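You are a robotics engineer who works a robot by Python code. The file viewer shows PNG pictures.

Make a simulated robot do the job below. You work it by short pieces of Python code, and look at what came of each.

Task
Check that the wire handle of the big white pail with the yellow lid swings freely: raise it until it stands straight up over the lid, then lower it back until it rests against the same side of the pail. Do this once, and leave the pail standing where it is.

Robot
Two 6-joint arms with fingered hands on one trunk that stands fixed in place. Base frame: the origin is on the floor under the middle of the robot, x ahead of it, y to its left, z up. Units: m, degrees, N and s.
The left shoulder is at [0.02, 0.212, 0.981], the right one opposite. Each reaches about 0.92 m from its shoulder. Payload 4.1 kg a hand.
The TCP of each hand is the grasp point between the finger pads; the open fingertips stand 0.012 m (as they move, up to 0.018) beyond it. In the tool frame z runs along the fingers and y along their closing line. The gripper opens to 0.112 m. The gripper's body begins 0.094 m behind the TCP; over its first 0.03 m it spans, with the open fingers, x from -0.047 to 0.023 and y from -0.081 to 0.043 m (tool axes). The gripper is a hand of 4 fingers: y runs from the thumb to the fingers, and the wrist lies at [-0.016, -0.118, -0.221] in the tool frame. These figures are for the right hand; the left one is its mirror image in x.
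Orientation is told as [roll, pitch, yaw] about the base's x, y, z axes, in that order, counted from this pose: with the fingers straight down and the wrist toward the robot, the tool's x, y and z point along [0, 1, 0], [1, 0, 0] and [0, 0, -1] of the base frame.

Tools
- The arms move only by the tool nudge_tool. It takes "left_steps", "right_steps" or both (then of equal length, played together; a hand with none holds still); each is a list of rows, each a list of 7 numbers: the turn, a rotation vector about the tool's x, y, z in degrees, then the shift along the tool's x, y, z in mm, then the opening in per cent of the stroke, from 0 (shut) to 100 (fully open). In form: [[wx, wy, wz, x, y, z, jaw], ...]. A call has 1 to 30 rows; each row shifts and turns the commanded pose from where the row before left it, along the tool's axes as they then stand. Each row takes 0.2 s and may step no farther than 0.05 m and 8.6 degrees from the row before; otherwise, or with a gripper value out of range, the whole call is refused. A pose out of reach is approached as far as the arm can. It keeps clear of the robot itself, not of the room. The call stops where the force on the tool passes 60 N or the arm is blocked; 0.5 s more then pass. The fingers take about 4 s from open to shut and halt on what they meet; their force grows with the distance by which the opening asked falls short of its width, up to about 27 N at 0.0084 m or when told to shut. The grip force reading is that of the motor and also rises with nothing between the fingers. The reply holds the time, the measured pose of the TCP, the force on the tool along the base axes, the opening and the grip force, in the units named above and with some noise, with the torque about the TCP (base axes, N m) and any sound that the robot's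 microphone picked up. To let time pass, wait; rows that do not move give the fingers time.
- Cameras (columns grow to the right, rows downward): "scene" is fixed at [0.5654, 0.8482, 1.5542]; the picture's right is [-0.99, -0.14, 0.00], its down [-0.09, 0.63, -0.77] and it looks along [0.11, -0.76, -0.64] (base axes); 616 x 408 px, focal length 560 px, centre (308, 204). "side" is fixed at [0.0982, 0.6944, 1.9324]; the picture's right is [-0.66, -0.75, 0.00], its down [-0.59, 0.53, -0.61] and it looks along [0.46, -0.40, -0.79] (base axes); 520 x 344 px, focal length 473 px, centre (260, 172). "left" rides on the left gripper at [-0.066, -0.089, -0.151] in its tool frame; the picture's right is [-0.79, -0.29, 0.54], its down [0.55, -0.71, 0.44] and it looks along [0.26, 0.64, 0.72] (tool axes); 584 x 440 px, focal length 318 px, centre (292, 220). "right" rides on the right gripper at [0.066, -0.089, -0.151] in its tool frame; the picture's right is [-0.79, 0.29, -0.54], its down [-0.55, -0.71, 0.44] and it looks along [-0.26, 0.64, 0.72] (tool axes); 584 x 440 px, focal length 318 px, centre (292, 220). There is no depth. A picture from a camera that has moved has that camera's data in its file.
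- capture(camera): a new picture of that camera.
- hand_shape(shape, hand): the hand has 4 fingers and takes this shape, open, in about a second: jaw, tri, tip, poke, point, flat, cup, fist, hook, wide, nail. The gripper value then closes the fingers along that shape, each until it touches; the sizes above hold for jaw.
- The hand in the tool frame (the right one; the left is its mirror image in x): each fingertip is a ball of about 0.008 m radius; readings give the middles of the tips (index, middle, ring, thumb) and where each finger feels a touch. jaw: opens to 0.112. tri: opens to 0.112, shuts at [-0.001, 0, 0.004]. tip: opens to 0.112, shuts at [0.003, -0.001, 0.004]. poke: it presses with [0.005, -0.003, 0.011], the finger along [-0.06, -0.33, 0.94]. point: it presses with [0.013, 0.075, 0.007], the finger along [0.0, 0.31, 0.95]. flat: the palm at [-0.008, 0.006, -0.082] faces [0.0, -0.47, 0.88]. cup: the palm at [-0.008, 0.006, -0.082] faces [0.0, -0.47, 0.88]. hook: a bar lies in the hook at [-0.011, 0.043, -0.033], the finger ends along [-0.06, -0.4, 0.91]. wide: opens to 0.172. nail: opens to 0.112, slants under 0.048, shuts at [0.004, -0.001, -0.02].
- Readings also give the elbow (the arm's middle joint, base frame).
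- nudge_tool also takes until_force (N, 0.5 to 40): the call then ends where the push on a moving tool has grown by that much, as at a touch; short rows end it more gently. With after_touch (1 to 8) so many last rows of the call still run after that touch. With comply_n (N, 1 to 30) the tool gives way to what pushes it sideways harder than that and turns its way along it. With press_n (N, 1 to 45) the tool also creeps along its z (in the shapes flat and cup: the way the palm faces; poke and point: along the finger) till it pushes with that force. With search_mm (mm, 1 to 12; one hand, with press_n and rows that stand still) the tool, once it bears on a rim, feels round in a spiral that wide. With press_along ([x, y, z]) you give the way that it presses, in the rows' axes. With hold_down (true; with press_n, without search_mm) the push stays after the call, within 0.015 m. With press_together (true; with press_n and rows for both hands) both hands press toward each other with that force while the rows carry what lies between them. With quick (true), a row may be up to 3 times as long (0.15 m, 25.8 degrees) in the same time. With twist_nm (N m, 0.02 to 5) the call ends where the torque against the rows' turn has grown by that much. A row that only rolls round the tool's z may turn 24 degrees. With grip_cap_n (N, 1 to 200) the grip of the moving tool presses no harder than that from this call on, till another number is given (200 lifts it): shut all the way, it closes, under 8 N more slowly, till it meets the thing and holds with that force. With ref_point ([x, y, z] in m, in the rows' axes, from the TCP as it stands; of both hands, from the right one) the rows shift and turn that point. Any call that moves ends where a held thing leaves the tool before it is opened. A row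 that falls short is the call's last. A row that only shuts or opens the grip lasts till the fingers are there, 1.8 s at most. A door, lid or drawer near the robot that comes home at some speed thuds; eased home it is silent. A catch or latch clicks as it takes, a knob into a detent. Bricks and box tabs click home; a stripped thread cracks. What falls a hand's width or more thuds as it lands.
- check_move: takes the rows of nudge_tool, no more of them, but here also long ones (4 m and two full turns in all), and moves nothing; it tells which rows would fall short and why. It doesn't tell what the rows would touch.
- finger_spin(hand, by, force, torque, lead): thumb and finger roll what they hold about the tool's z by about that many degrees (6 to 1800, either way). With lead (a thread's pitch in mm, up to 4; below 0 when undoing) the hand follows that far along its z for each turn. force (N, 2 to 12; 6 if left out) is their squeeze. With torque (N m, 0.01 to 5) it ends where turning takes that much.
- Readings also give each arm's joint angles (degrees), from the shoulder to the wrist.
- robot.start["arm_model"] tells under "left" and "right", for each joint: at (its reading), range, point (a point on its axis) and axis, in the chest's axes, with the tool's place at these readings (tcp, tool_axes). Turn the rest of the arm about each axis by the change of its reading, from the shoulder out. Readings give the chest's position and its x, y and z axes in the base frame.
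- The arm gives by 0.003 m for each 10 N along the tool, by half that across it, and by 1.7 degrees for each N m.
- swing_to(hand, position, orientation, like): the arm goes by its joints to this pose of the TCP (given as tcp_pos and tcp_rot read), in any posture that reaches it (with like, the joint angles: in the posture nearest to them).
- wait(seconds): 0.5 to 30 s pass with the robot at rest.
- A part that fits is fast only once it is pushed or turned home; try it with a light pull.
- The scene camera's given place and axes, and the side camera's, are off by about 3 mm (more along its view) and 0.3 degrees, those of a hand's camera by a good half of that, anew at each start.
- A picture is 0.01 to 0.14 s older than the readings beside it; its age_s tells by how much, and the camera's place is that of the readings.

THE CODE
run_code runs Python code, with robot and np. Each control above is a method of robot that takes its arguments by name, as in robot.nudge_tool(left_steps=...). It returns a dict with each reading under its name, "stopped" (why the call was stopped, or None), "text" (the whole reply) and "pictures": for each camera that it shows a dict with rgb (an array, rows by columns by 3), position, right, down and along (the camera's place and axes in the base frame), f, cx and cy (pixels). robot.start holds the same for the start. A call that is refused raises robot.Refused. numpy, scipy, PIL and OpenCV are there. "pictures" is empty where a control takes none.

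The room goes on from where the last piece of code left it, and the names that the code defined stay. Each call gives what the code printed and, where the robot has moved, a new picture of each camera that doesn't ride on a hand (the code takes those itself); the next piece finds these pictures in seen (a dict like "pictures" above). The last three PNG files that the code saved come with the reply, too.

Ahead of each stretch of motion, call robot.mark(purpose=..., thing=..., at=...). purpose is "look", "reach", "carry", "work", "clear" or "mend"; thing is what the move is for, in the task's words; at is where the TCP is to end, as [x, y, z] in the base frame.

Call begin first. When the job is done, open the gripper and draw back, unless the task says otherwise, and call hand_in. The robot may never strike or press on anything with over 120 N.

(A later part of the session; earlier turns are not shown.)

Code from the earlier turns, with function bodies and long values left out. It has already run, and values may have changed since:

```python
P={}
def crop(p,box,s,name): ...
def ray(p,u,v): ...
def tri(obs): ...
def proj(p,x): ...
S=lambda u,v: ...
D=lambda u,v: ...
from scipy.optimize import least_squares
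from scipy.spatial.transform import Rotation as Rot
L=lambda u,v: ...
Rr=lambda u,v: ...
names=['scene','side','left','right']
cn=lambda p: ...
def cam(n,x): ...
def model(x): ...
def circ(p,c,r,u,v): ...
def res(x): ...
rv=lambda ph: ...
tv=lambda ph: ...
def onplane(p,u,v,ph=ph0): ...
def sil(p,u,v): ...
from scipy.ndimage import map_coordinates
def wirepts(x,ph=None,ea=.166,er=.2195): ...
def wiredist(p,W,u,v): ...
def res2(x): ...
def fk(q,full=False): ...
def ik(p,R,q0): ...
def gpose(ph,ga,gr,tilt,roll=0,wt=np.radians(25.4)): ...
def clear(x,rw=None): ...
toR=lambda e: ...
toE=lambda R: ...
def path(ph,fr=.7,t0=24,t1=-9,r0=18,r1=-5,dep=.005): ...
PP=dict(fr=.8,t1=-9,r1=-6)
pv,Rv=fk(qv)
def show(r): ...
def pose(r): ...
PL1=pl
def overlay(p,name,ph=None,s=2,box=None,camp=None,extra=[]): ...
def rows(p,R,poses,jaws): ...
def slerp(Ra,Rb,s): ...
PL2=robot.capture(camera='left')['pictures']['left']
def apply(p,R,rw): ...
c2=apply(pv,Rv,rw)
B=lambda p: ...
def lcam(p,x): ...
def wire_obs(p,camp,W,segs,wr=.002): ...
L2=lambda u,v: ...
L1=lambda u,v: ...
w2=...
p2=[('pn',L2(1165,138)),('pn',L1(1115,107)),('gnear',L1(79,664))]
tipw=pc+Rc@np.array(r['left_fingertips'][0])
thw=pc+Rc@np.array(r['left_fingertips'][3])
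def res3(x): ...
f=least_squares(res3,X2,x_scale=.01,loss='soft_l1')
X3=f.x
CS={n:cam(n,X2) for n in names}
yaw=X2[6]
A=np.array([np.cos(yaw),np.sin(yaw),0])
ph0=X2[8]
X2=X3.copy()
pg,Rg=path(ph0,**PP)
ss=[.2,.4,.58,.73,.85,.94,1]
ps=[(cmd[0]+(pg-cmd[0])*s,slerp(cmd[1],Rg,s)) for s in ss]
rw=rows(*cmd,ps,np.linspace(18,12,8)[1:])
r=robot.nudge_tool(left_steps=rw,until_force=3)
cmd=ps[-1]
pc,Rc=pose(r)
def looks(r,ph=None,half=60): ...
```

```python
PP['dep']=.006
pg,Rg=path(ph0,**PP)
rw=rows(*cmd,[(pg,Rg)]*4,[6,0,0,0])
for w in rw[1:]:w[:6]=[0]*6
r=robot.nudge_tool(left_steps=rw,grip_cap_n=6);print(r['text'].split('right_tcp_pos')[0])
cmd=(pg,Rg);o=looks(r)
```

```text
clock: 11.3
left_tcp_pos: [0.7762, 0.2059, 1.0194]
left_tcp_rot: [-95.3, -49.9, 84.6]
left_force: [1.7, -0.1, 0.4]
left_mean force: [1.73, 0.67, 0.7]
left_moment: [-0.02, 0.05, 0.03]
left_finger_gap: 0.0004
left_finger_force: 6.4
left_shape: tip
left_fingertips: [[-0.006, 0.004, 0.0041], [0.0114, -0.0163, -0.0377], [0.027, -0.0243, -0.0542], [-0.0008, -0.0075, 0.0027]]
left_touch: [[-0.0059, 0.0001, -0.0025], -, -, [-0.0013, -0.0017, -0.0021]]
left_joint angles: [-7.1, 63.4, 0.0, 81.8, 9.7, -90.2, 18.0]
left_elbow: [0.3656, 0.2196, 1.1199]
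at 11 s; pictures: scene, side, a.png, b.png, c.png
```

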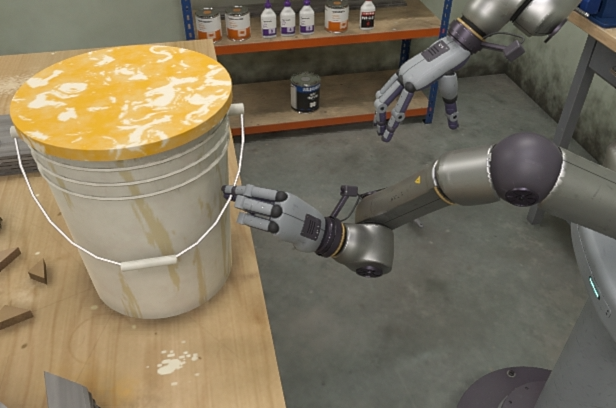

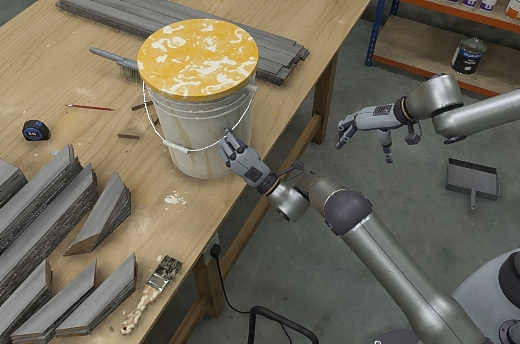

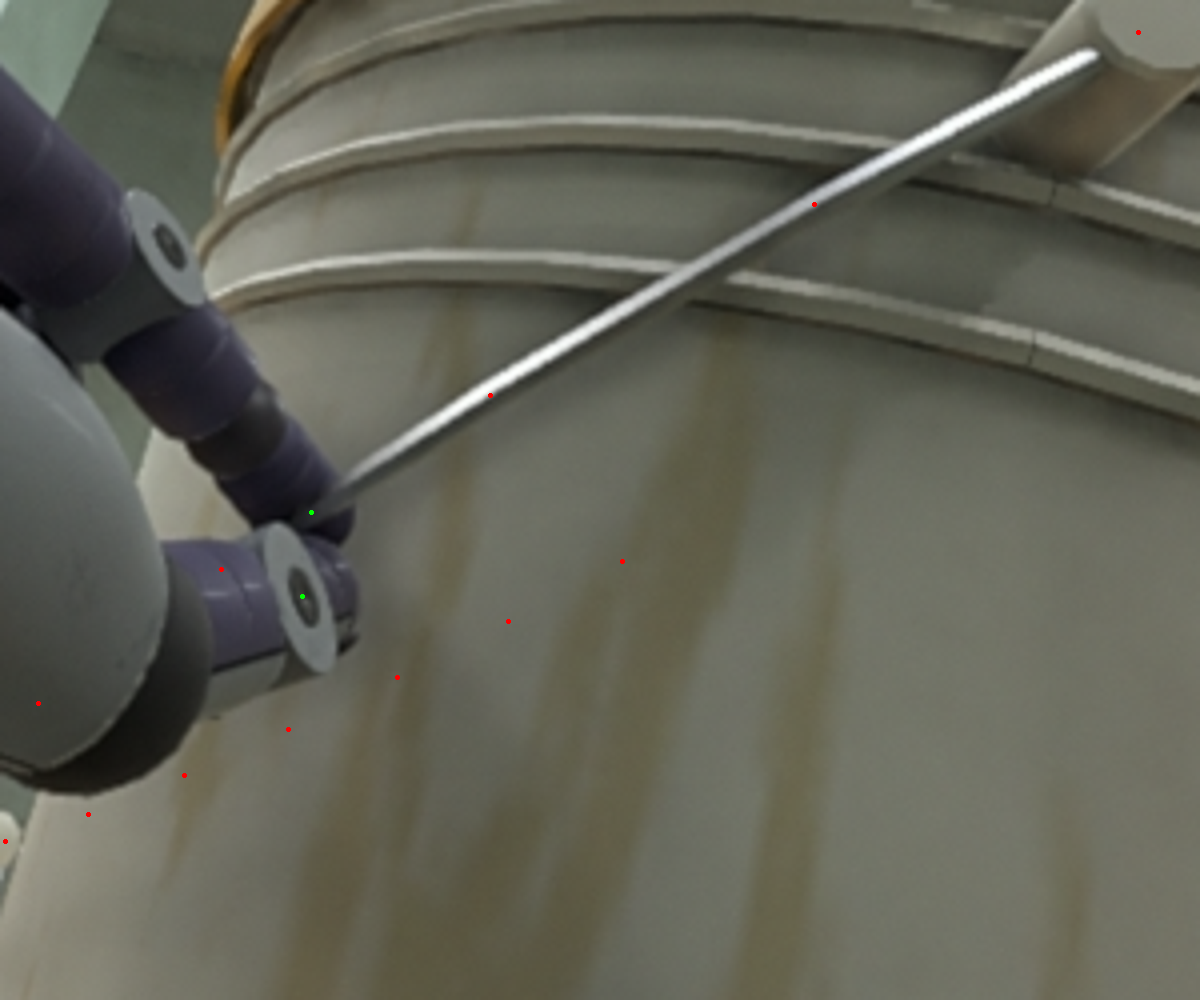

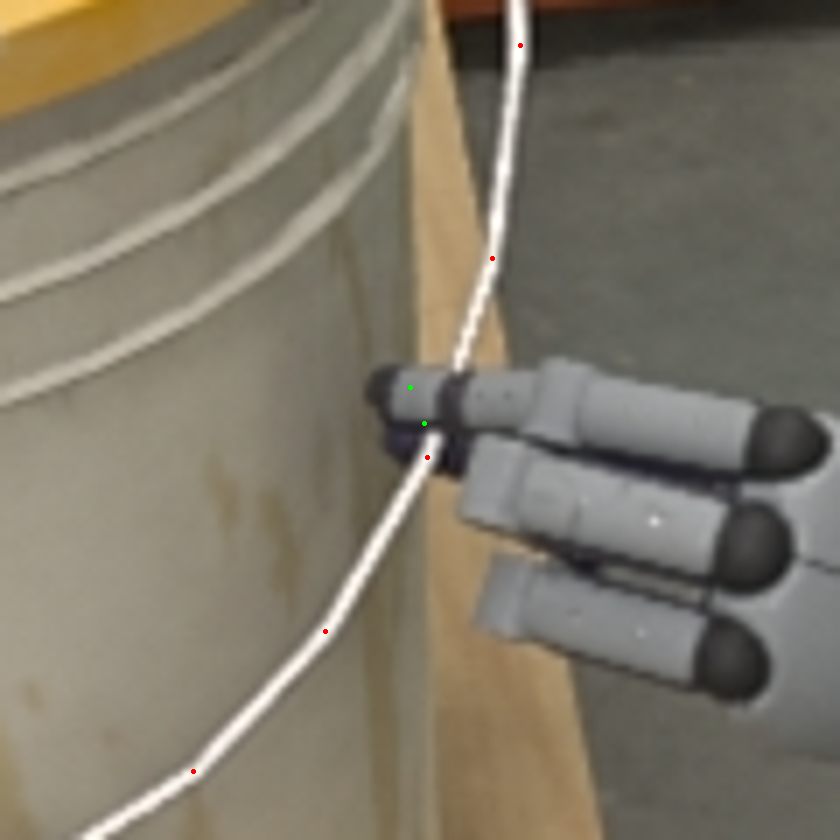

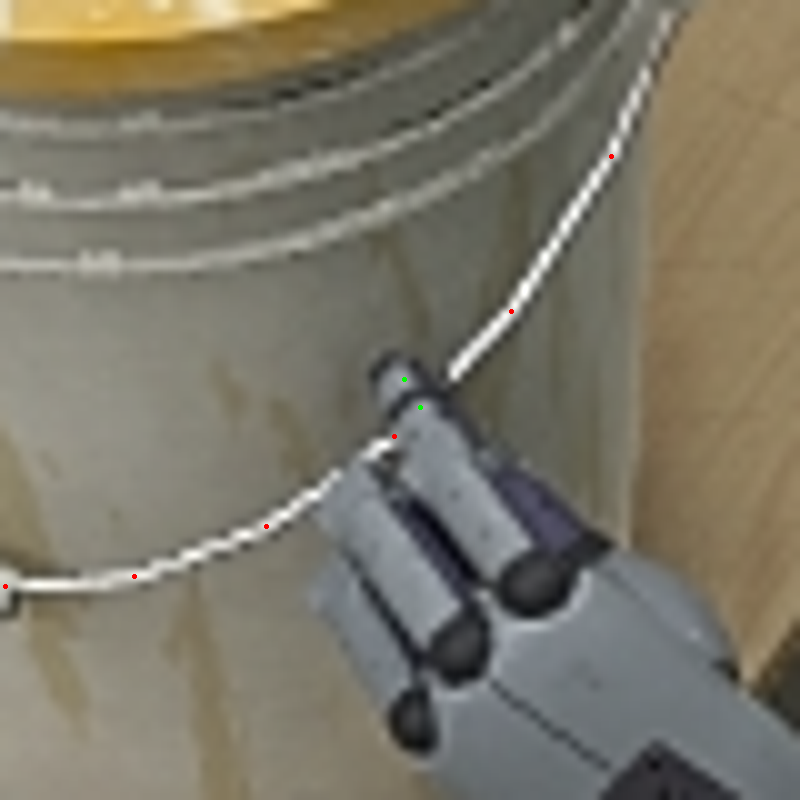

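```python
def arc(a,b,n,ease=(1,1)):
    v=np.ones(n)
    if ease[0]:v[:2]=[.4,.75]
    if ease[1]:v[-2:]=[.75,.4]
    return a+(b-a)*np.cumsum(v)/v.sum()
full=[path(ph,**PP) for ph in arc(ph0,np.pi/2,28)]
print(robot.check_move(left_steps=rows(*cmd,full,[0]*28))['text'])
robot.mark(purpose='work',thing='wire handle of the big white pail',at=full[-1][0].round(3).tolist())
ps=[path(ph,**PP) for ph in arc(ph0,0,10)]
r=robot.nudge_tool(left_steps=rows(*cmd,ps,[0]*len(ps)),until_force=10);print(r['stopped'],r['text'].split('right_tcp_pos')[0])
cmd=ps[-1];pc,Rc=pose(r);print(((pc-cmd[0])@Rc*1000).round(1),np.degrees(Rot.from_matrix(cmd[1].T@Rc).as_rotvec()).round(2))
o=looks(r,0)
```

```text
every row is in reach
left fingertips at the last pose, as now bent (base frame): [[0.811, 0.117, 1.235], [0.763, 0.125, 1.244], [0.742, 0.129, 1.256], [0.806, 0.128, 1.239]]
None clock: 15.8
left_tcp_pos: [0.7618, 0.2424, 1.113]
left_tcp_rot: [10.2, -80.5, -3.4]
left_force: [0.2, 0.2, -0.7]
left_moment: [-0.03, -0.01, 0.0]
left_finger_gap: 0.0001
left_finger_force: 6.1
left_shape: tip
left_fingertips: [[-0.0063, 0.0033, 0.004], [0.0109, -0.0201, -0.0515], [0.0264, -0.0241, -0.0627], [-0.0008, -0.0075, 0.0027]]
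left_touch: [[-0.0071, 0.0, -0.0019], -, -, [-0.001, -0.0033, -0.0019]]
left_joint angles: [-6.9, 44.3, 0.0, 93.6, 2.0, -75.7, -26.1]
left_elbow: [0.305, 0.2635, 1.2229]

[ 0.   1.8 -0.8] [-0.43 -0.4  -0.4 ]
at 16 s; pictures: scene, side, a.png, b.png, c.png
```

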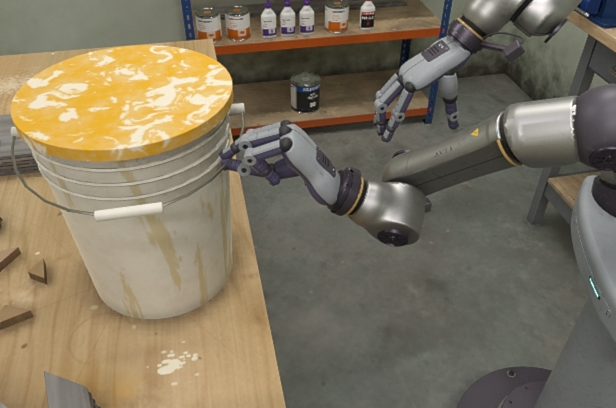

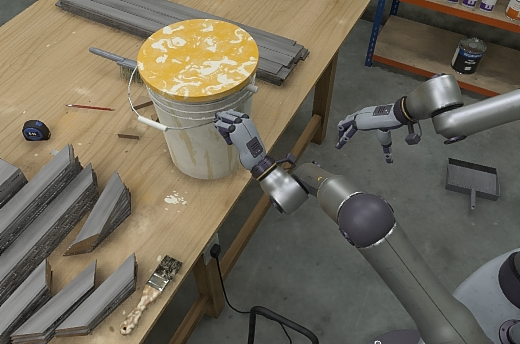

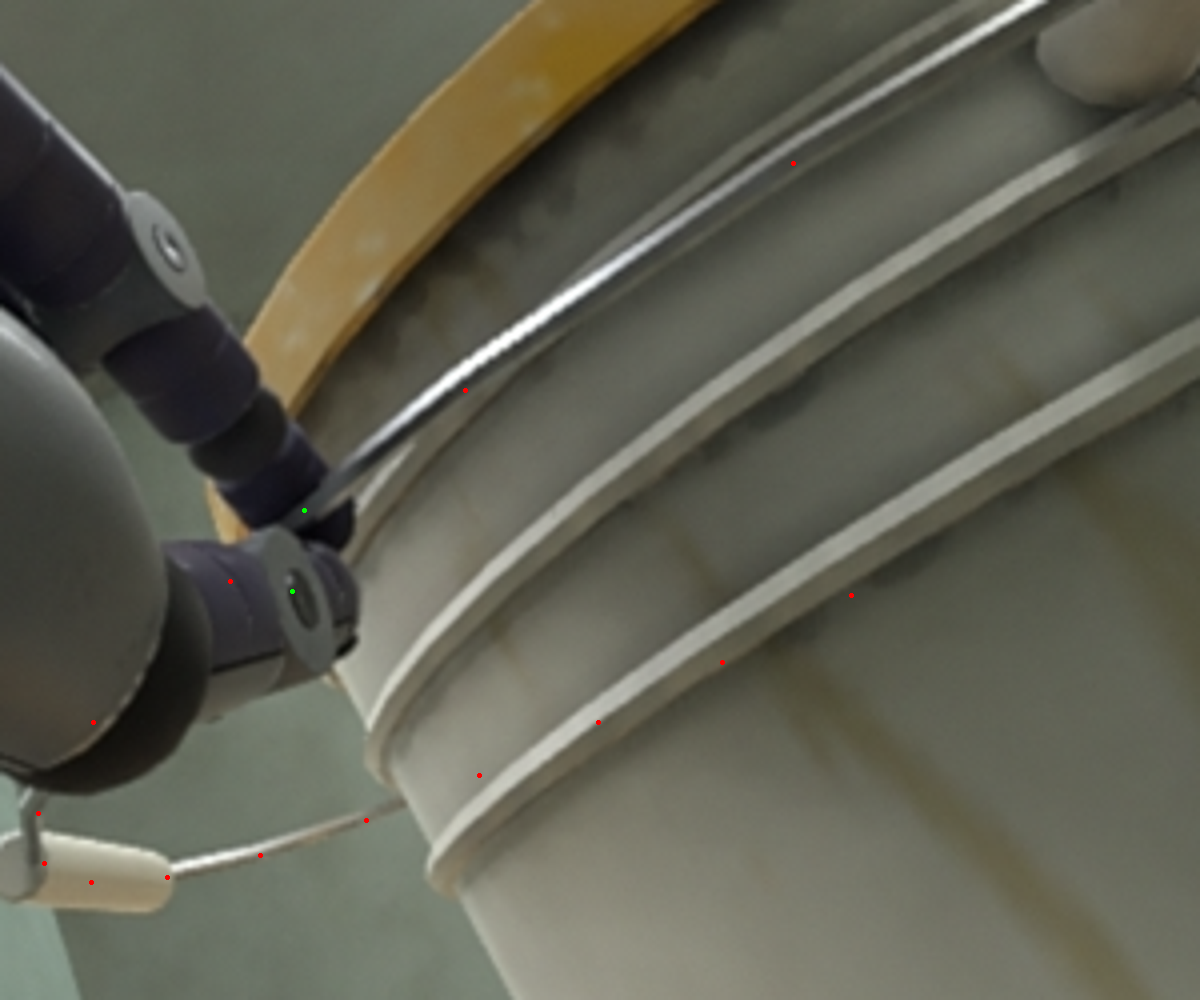

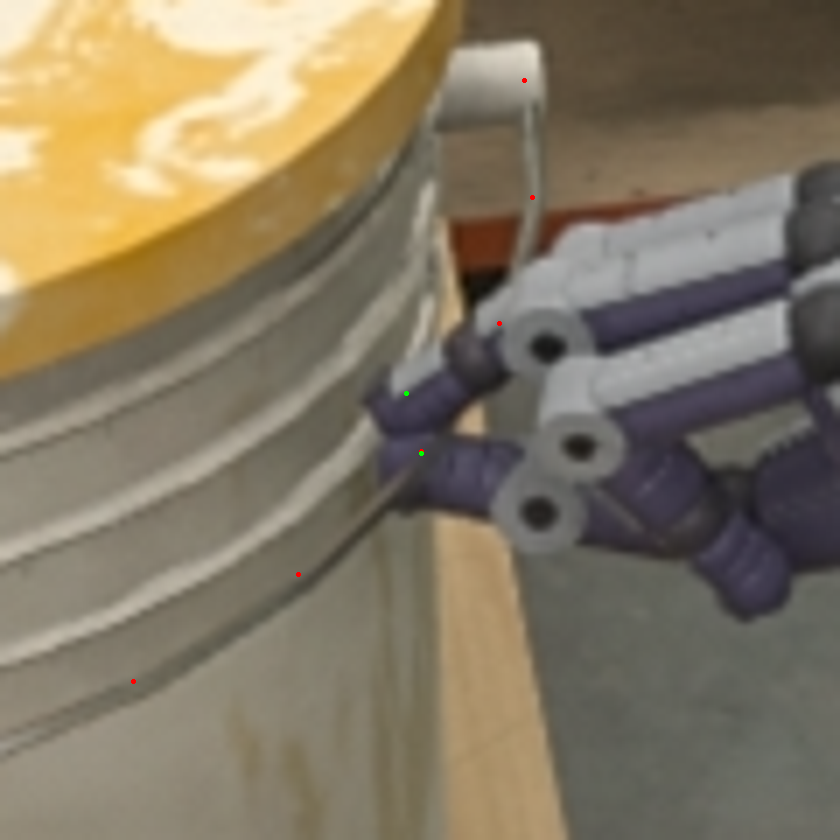

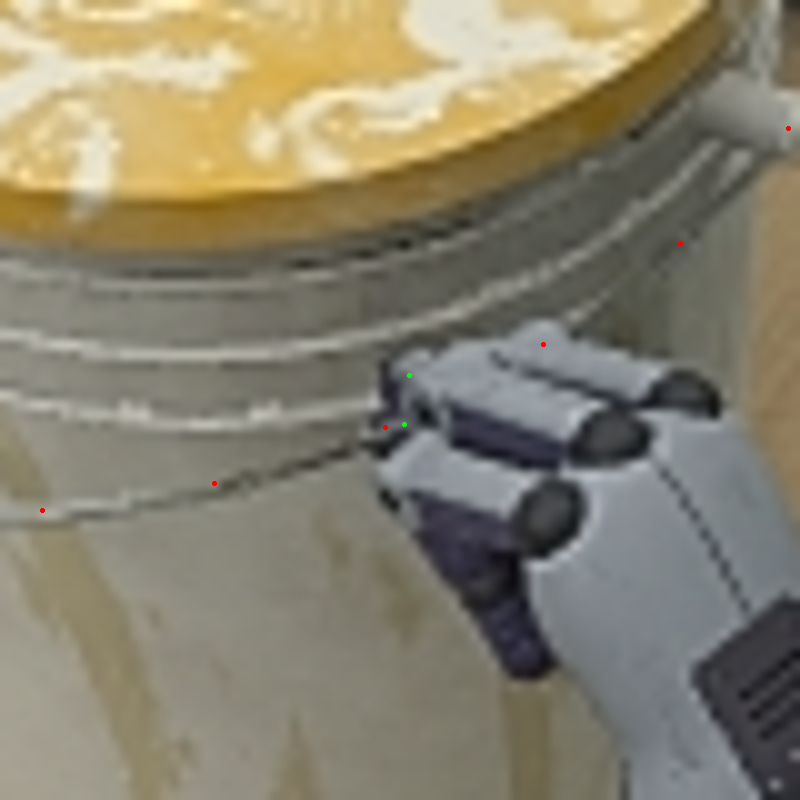

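```python
top=np.radians(90.5)
ps=[path(ph,**PP) for ph in arc(0,top,20)]
r=robot.nudge_tool(left_steps=rows(*cmd,ps,[0]*len(ps)));print(r['stopped'],r['text'].split('right_tcp_pos')[0])
cmd=ps[-1];pc,Rc=pose(r);print(((pc-cmd[0])@Rc*1000).round(1),np.degrees(Rot.from_matrix(cmd[1].T@Rc).as_rotvec()).round(2))
o={c:robot.capture(camera=c)['pictures'][c] for c in('left','scene','side')}
overlay(o['left'],'a.png',np.pi/2,camp=lcam(o['left'],X2))
overlay(o['scene'],'b.png',np.pi/2,s=4,box=(0,0,300,200),camp=CS['scene'])
overlay(o['side'],'c.png',np.pi/2,s=6,box=(110,0,290,130),camp=CS['side'])
```

```text
None clock: 20.3
left_tcp_pos: [0.8046, 0.119, 1.2407]
left_tcp_rot: [99.0, -2.2, -75.0]
left_force: [1.1, 0.7, 0.5]
left_moment: [0.03, -0.04, 0.02]
left_finger_gap: 0.0
left_finger_force: 3.2
left_shape: tip
left_fingertips: [[-0.006, 0.0042, 0.0038], [0.0106, -0.0186, -0.0484], [0.0274, -0.0245, -0.0559], [-0.0019, -0.0094, 0.004]]
left_touch: [-, -, -, [-0.0007, -0.0024, 0.0007]]
left_joint angles: [-18.2, 40.5, 0.0, 70.3, -14.6, -22.2, -98.6]
left_elbow: [0.2738, 0.2186, 1.2544]

[ 1.6 -0.7 -1.2] [ 0.34 -0.19 -0.04]
at 20 s; pictures: scene, side, a.png, b.png, c.png
```

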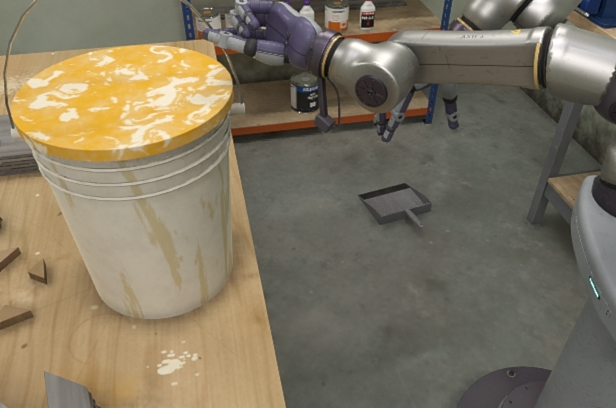

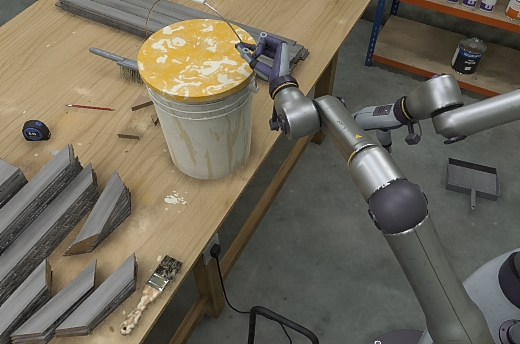

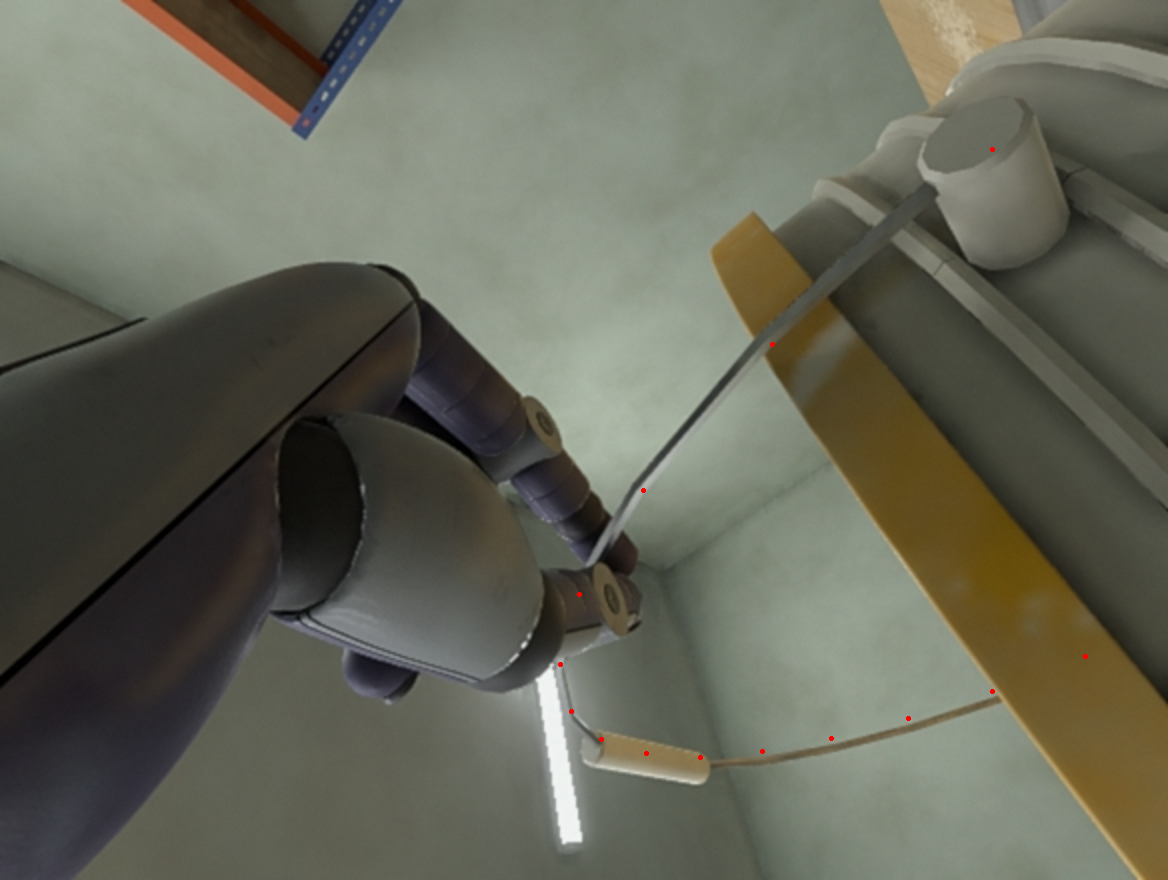

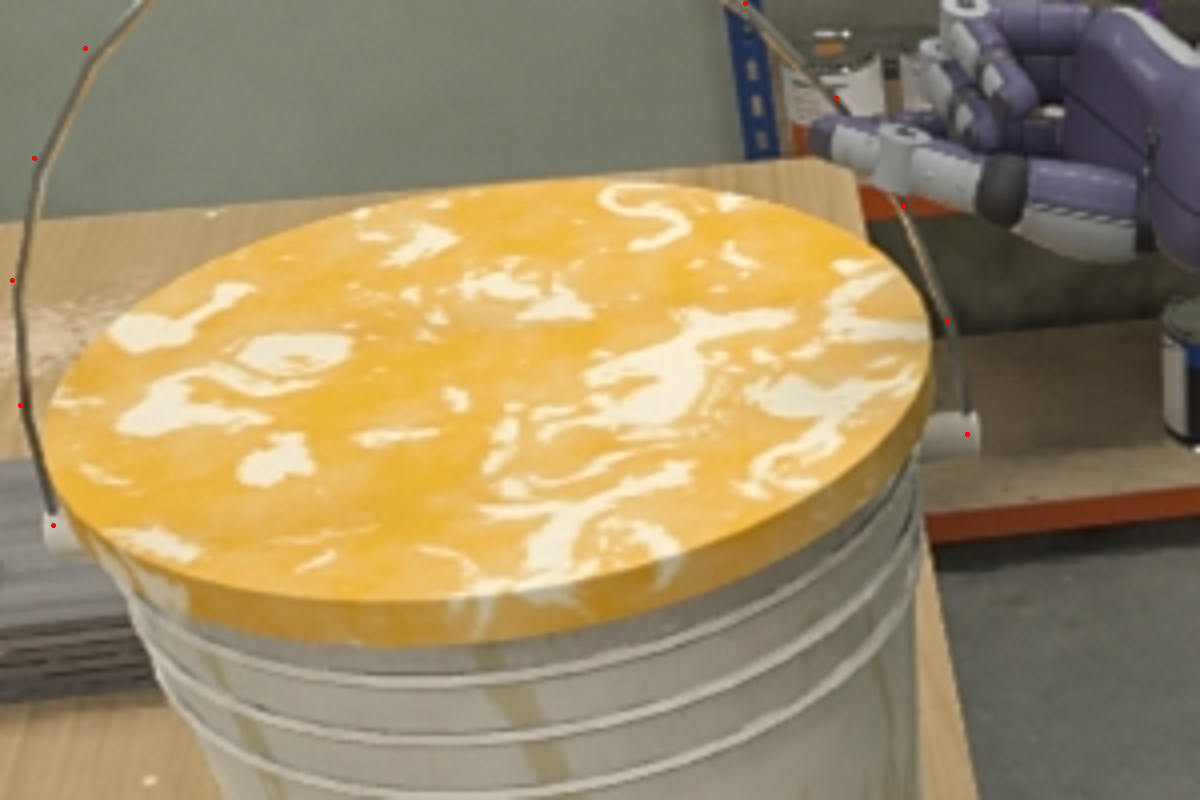

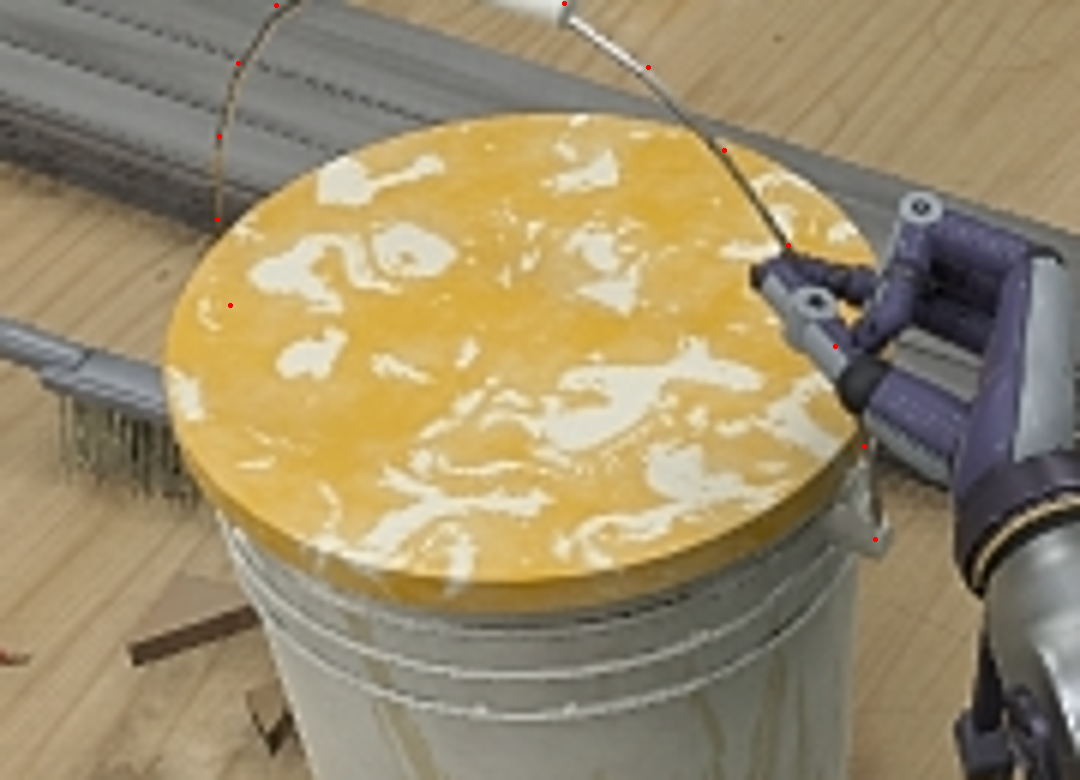

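```python
import cv2
def shift(a,b,box):
    g=lambda p:cv2.cvtColor(p['rgb'],cv2.COLOR_RGB2GRAY).astype(np.float32)[box[1]:box[3],box[0]:box[2]]
    w=np.eye(2,3,dtype=np.float32);cv2.findTransformECC(g(a),g(b),w,cv2.MOTION_TRANSLATION);return w[:,2].round(2)
print('lid',shift(P['scene'],o['scene'],(50,70,200,135)),shift(P['side'],o['side'],(155,40,225,85)),'bottom',shift(P['scene'],o['scene'],(105,290,215,322)))
ob=[(CS['side'],110+u/6,v/6) for u,v in[(572,20),(645,76),(715,150),(780,238),(280,12),(240,65),(221,140)]]+[(CS['scene'],u/4,v/4) for u,v in[(140,8),(92,65),(42,175),(17,295),(27,420),(750,14),(838,104),(910,225),(950,330)]]+[(lcam(o['left'],X2),u/2,v/2) for u,v in[(765,761),(835,747),(910,726),(985,703),(636,488),(762,342),(915,203)]]
def e(v):
    x=X2.copy();x[:2]+=v[:2];x[6]+=v[3];W=wirepts(x,v[2],*x[36:38]);return [wiredist(p,W,u,w) for p,u,w in ob]
s=least_squares(e,[0,0,np.pi/2,0],x_scale=.01,loss='soft_l1');print((s.x[:2]*1000).round(1),np.degrees(s.x[2:]).round(1),s.fun.round(1))
```

```text
lid [1.84 0.34] [0.56 0.55] bottom [1.33 0.78]
[-2.2 -0.2] [89.   0.6] [ 0.4  0.7  0.8  0.4  0.5 -0.1  0.3  1.6  1.6  1.3 -0.3 -0.3  1.9  1.5
  1.6  1.2 -0.   0.2  0.5 -0.4 -1.3 -0.4  0.5]
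at 20 s; pictures: none, as the robot has not moved
```

```python
dsh=np.array([-.0012,0,0])
phs=arc(top,ph0+np.radians(.5),29)
ps=[(path(ph,**PP)[0]+dsh*min(1,(i+1)/10),path(ph,**PP)[1]) for i,ph in enumerate(phs)]
robot.wait(seconds=.6)
robot.mark(purpose='work',thing='wire handle of the big white pail',at=ps[-1][0].round(3).tolist())
r=robot.nudge_tool(left_steps=rows(*cmd,ps,[0]*len(ps)));print(r['stopped'],r['text'].split('right_tcp_pos')[0],r['text'].split('chest axes')[1])
cmd=ps[-1];pc,Rc=pose(r);print(((pc-cmd[0])@Rc*1000).round(1),np.degrees(Rot.from_matrix(cmd[1].T@Rc).as_rotvec()).round(2))
o=looks(r)
print('lid',shift(P['scene'],o['scene'],(50,70,200,135)),'grip',shift(P['scene'],o['scene'],(110,250,185,275)))
```

```text
None clock: 27.2
left_tcp_pos: [0.7732, 0.2084, 1.0211]
left_tcp_rot: [-95.0, -50.5, 84.9]
left_force: [0.3, 0.4, 3.4]
left_moment: [0.0, 0.02, 0.0]
left_finger_gap: 0.0
left_finger_force: 6.2
left_shape: tip
left_fingertips: [[-0.0062, 0.0041, 0.005], [0.0115, -0.0198, -0.0505], [0.0274, -0.0231, -0.0618], [-0.002, -0.0072, 0.0031]]
left_touch: [[-0.0066, 0.0009, -0.0019], -, -, -]
left_joint angles: [-7.1, 62.9, 0.0, 82.7, 9.6, -90.7, 17.4]
left_elbow: [0.3664, 0.217, 1.1244]
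 : [[1.0, 0.0001, 0.0001], [-0.0001, 1.0, 0.0], [-0.0001, 0.0, 1.0]]
[-0.9  1.4 -1.4] [-0.38 -0.05  0.06]
lid [3.72 1.03] grip [2.67 1.43]
at 27 s; pictures: scene, side, a.png, b.png, c.png
```

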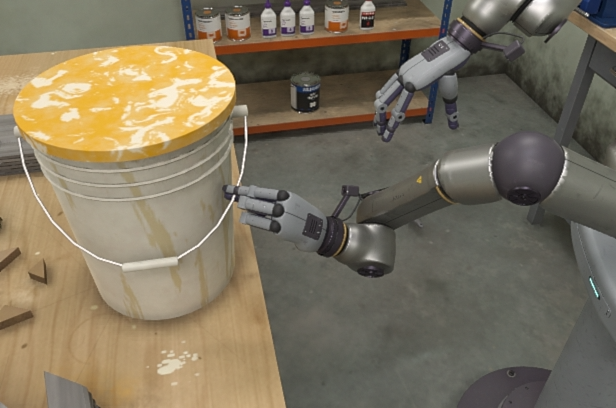

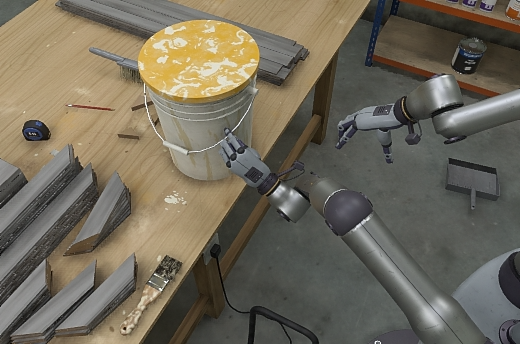

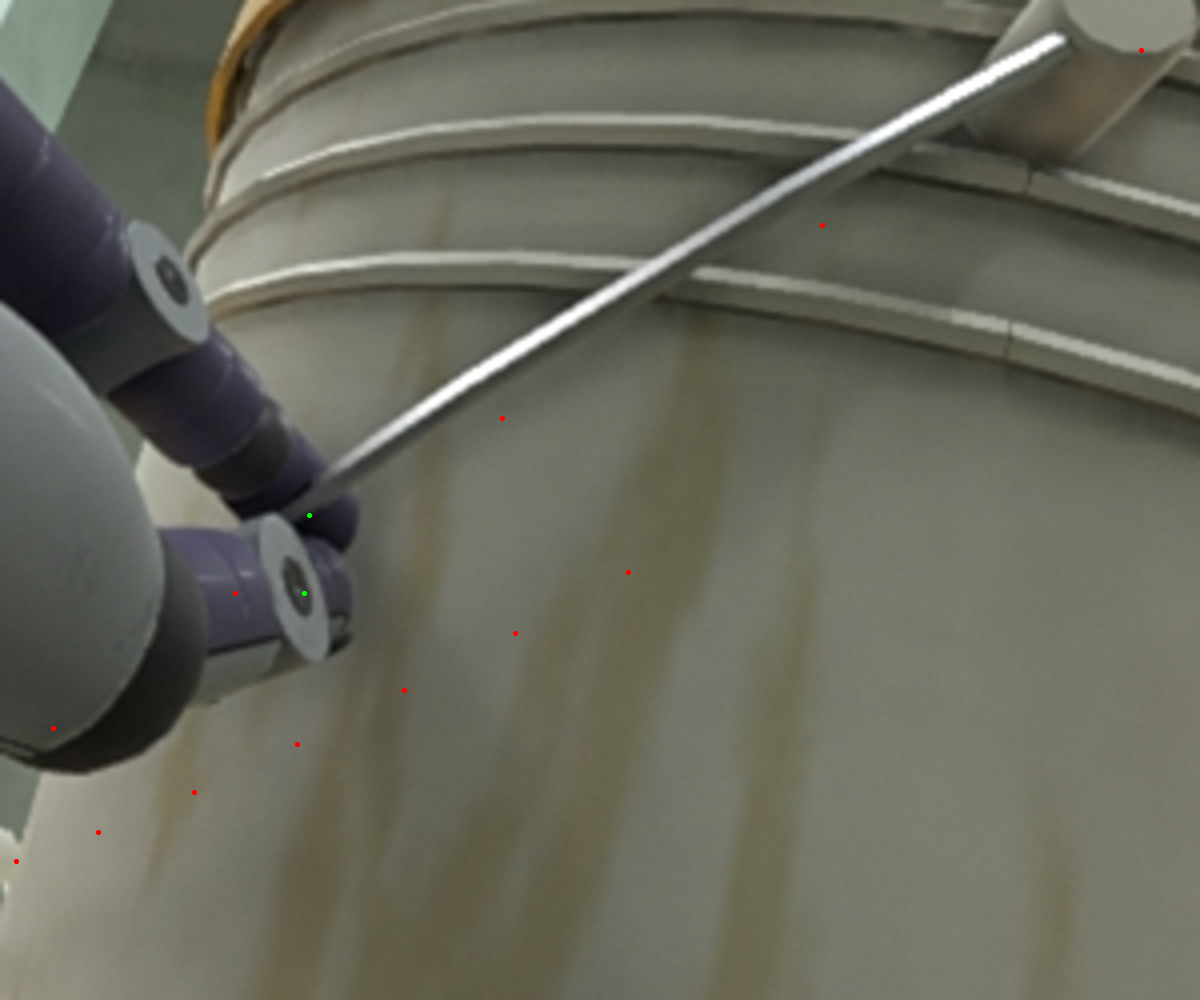

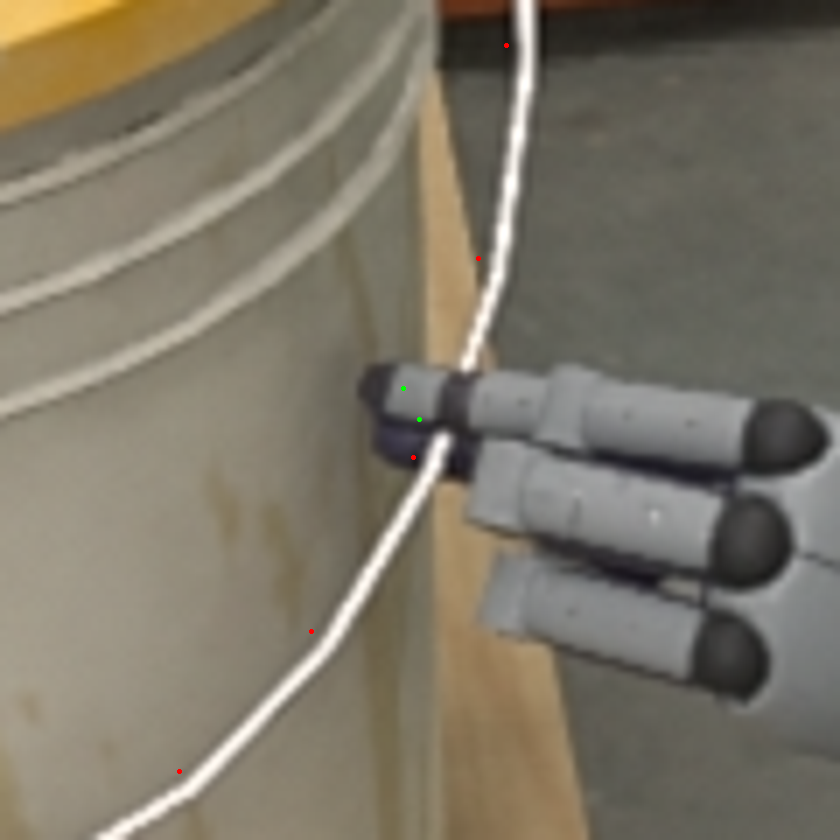

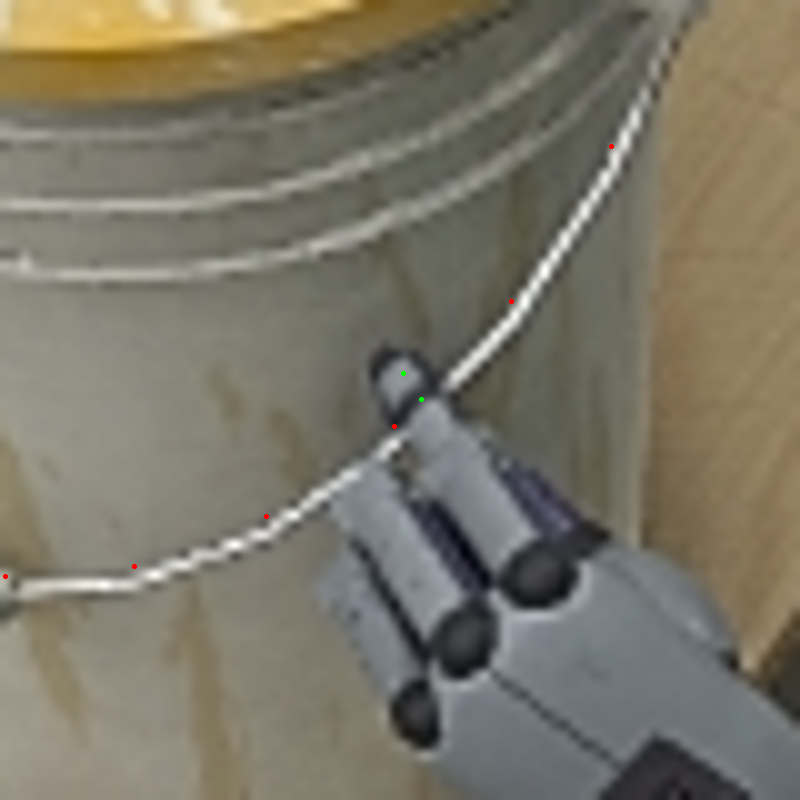

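```python
pe=np.array([.655,.262,1.02]);p0,Rb=cmd
robot.mark(purpose='clear',thing='wire handle of the big white pail',at=pe.tolist())
p1=p0+Rb@np.array([0,.002,-.001])
r=robot.nudge_tool(left_steps=rows(p0,Rb,[((p0+p1)/2,Rb),(p1,Rb)],[8,16])+[[0,0,0,0,0,0,20]]);print(r['stopped'],r['left_finger_gap'],r['left_force'],r.get('left_touch'))
if r['left_finger_gap']>.014:
    n=15;pm=p1-Rb[:,2]*.07
    ss=[.5-.5*np.cos(np.pi*i/n) for i in range(1,n+1)]
    ps=[((1-s)**2*p1+2*s*(1-s)*pm+s*s*pe,slerp(Rb,Rv,s*.7)) for s in ss]
    r=robot.nudge_tool(left_steps=rows(p1,Rb,ps,np.linspace(20,100,n+1)[1:]));show(r)
o={c:robot.capture(camera=c)['pictures'][c] for c in('left','scene','side')}
print('lid',shift(P['scene'],o['scene'],(50,70,200,135)),'grip',shift(P['scene'],o['scene'],(110,250,185,275)),'bottom',shift(P['scene'],o['scene'],(105,290,215,322)))
overlay(o['left'],'a.png',camp=lcam(o['left'],X2))
```

```text
None 0.021 [0.7, -0.2, 1.7] None
None {'clock': 31.9, 'left_tcp_pos': [0.6546, 0.26, 1.0192], 'left_tcp_rot': [-72.5, -46.5, 60.3], 'left_force': [-0.6, 0.0, -0.1], 'left_moment': [0.0, -0.01, 0.0], 'left_finger_gap': 0.1117, 'left_finger_force': 0.1, 'left_shape': 'tip', 'left_fingertips': [[-0.0123, 0.0622, 0.004], [0.0111, -0.0159, -0.0367], [0.0272, -0.0219, -0.0447], [-0.0004, -0.0639, 0.0022]], 'left_joint angles': [-1.1, 40.0, 0.0, 121.6, 2.8, -89.0, 21.2], 'left_elbow': [0.2857, 0.2975, 1.2295], "left joints allow a turn about the tool's z of": [210.0, -120.0]}
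lid [3.71 1.02] grip [2.64 1.4 ] bottom [2.77 1.52]
at 32 s; pictures: scene, side, a.png
```

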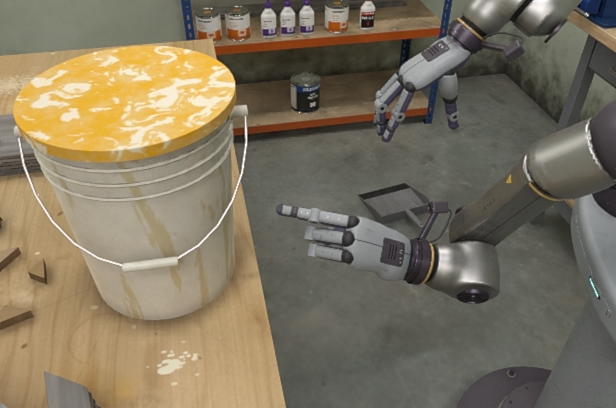

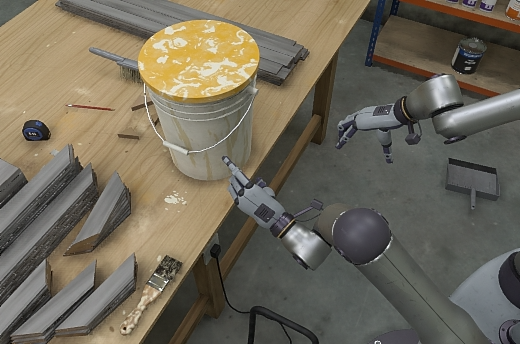

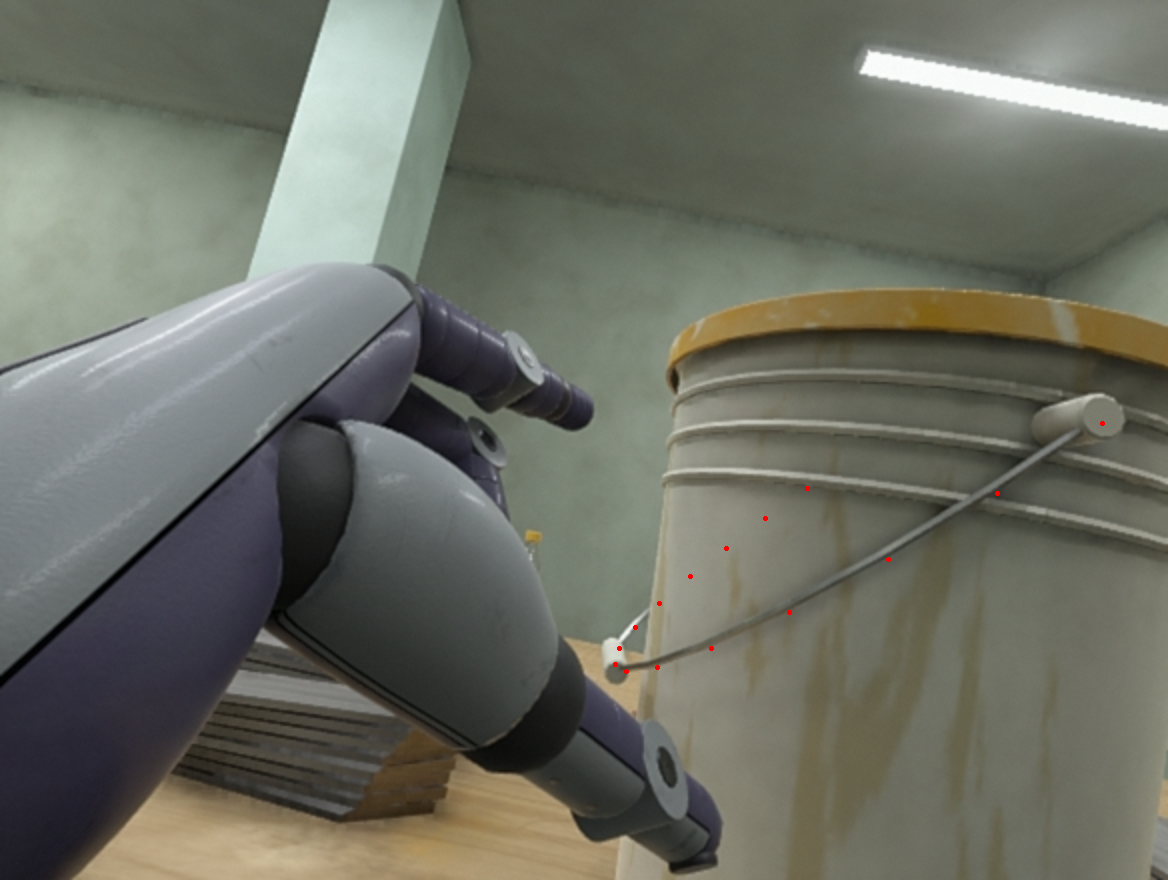

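Request:
hand_in()

```text
Handed in.
```

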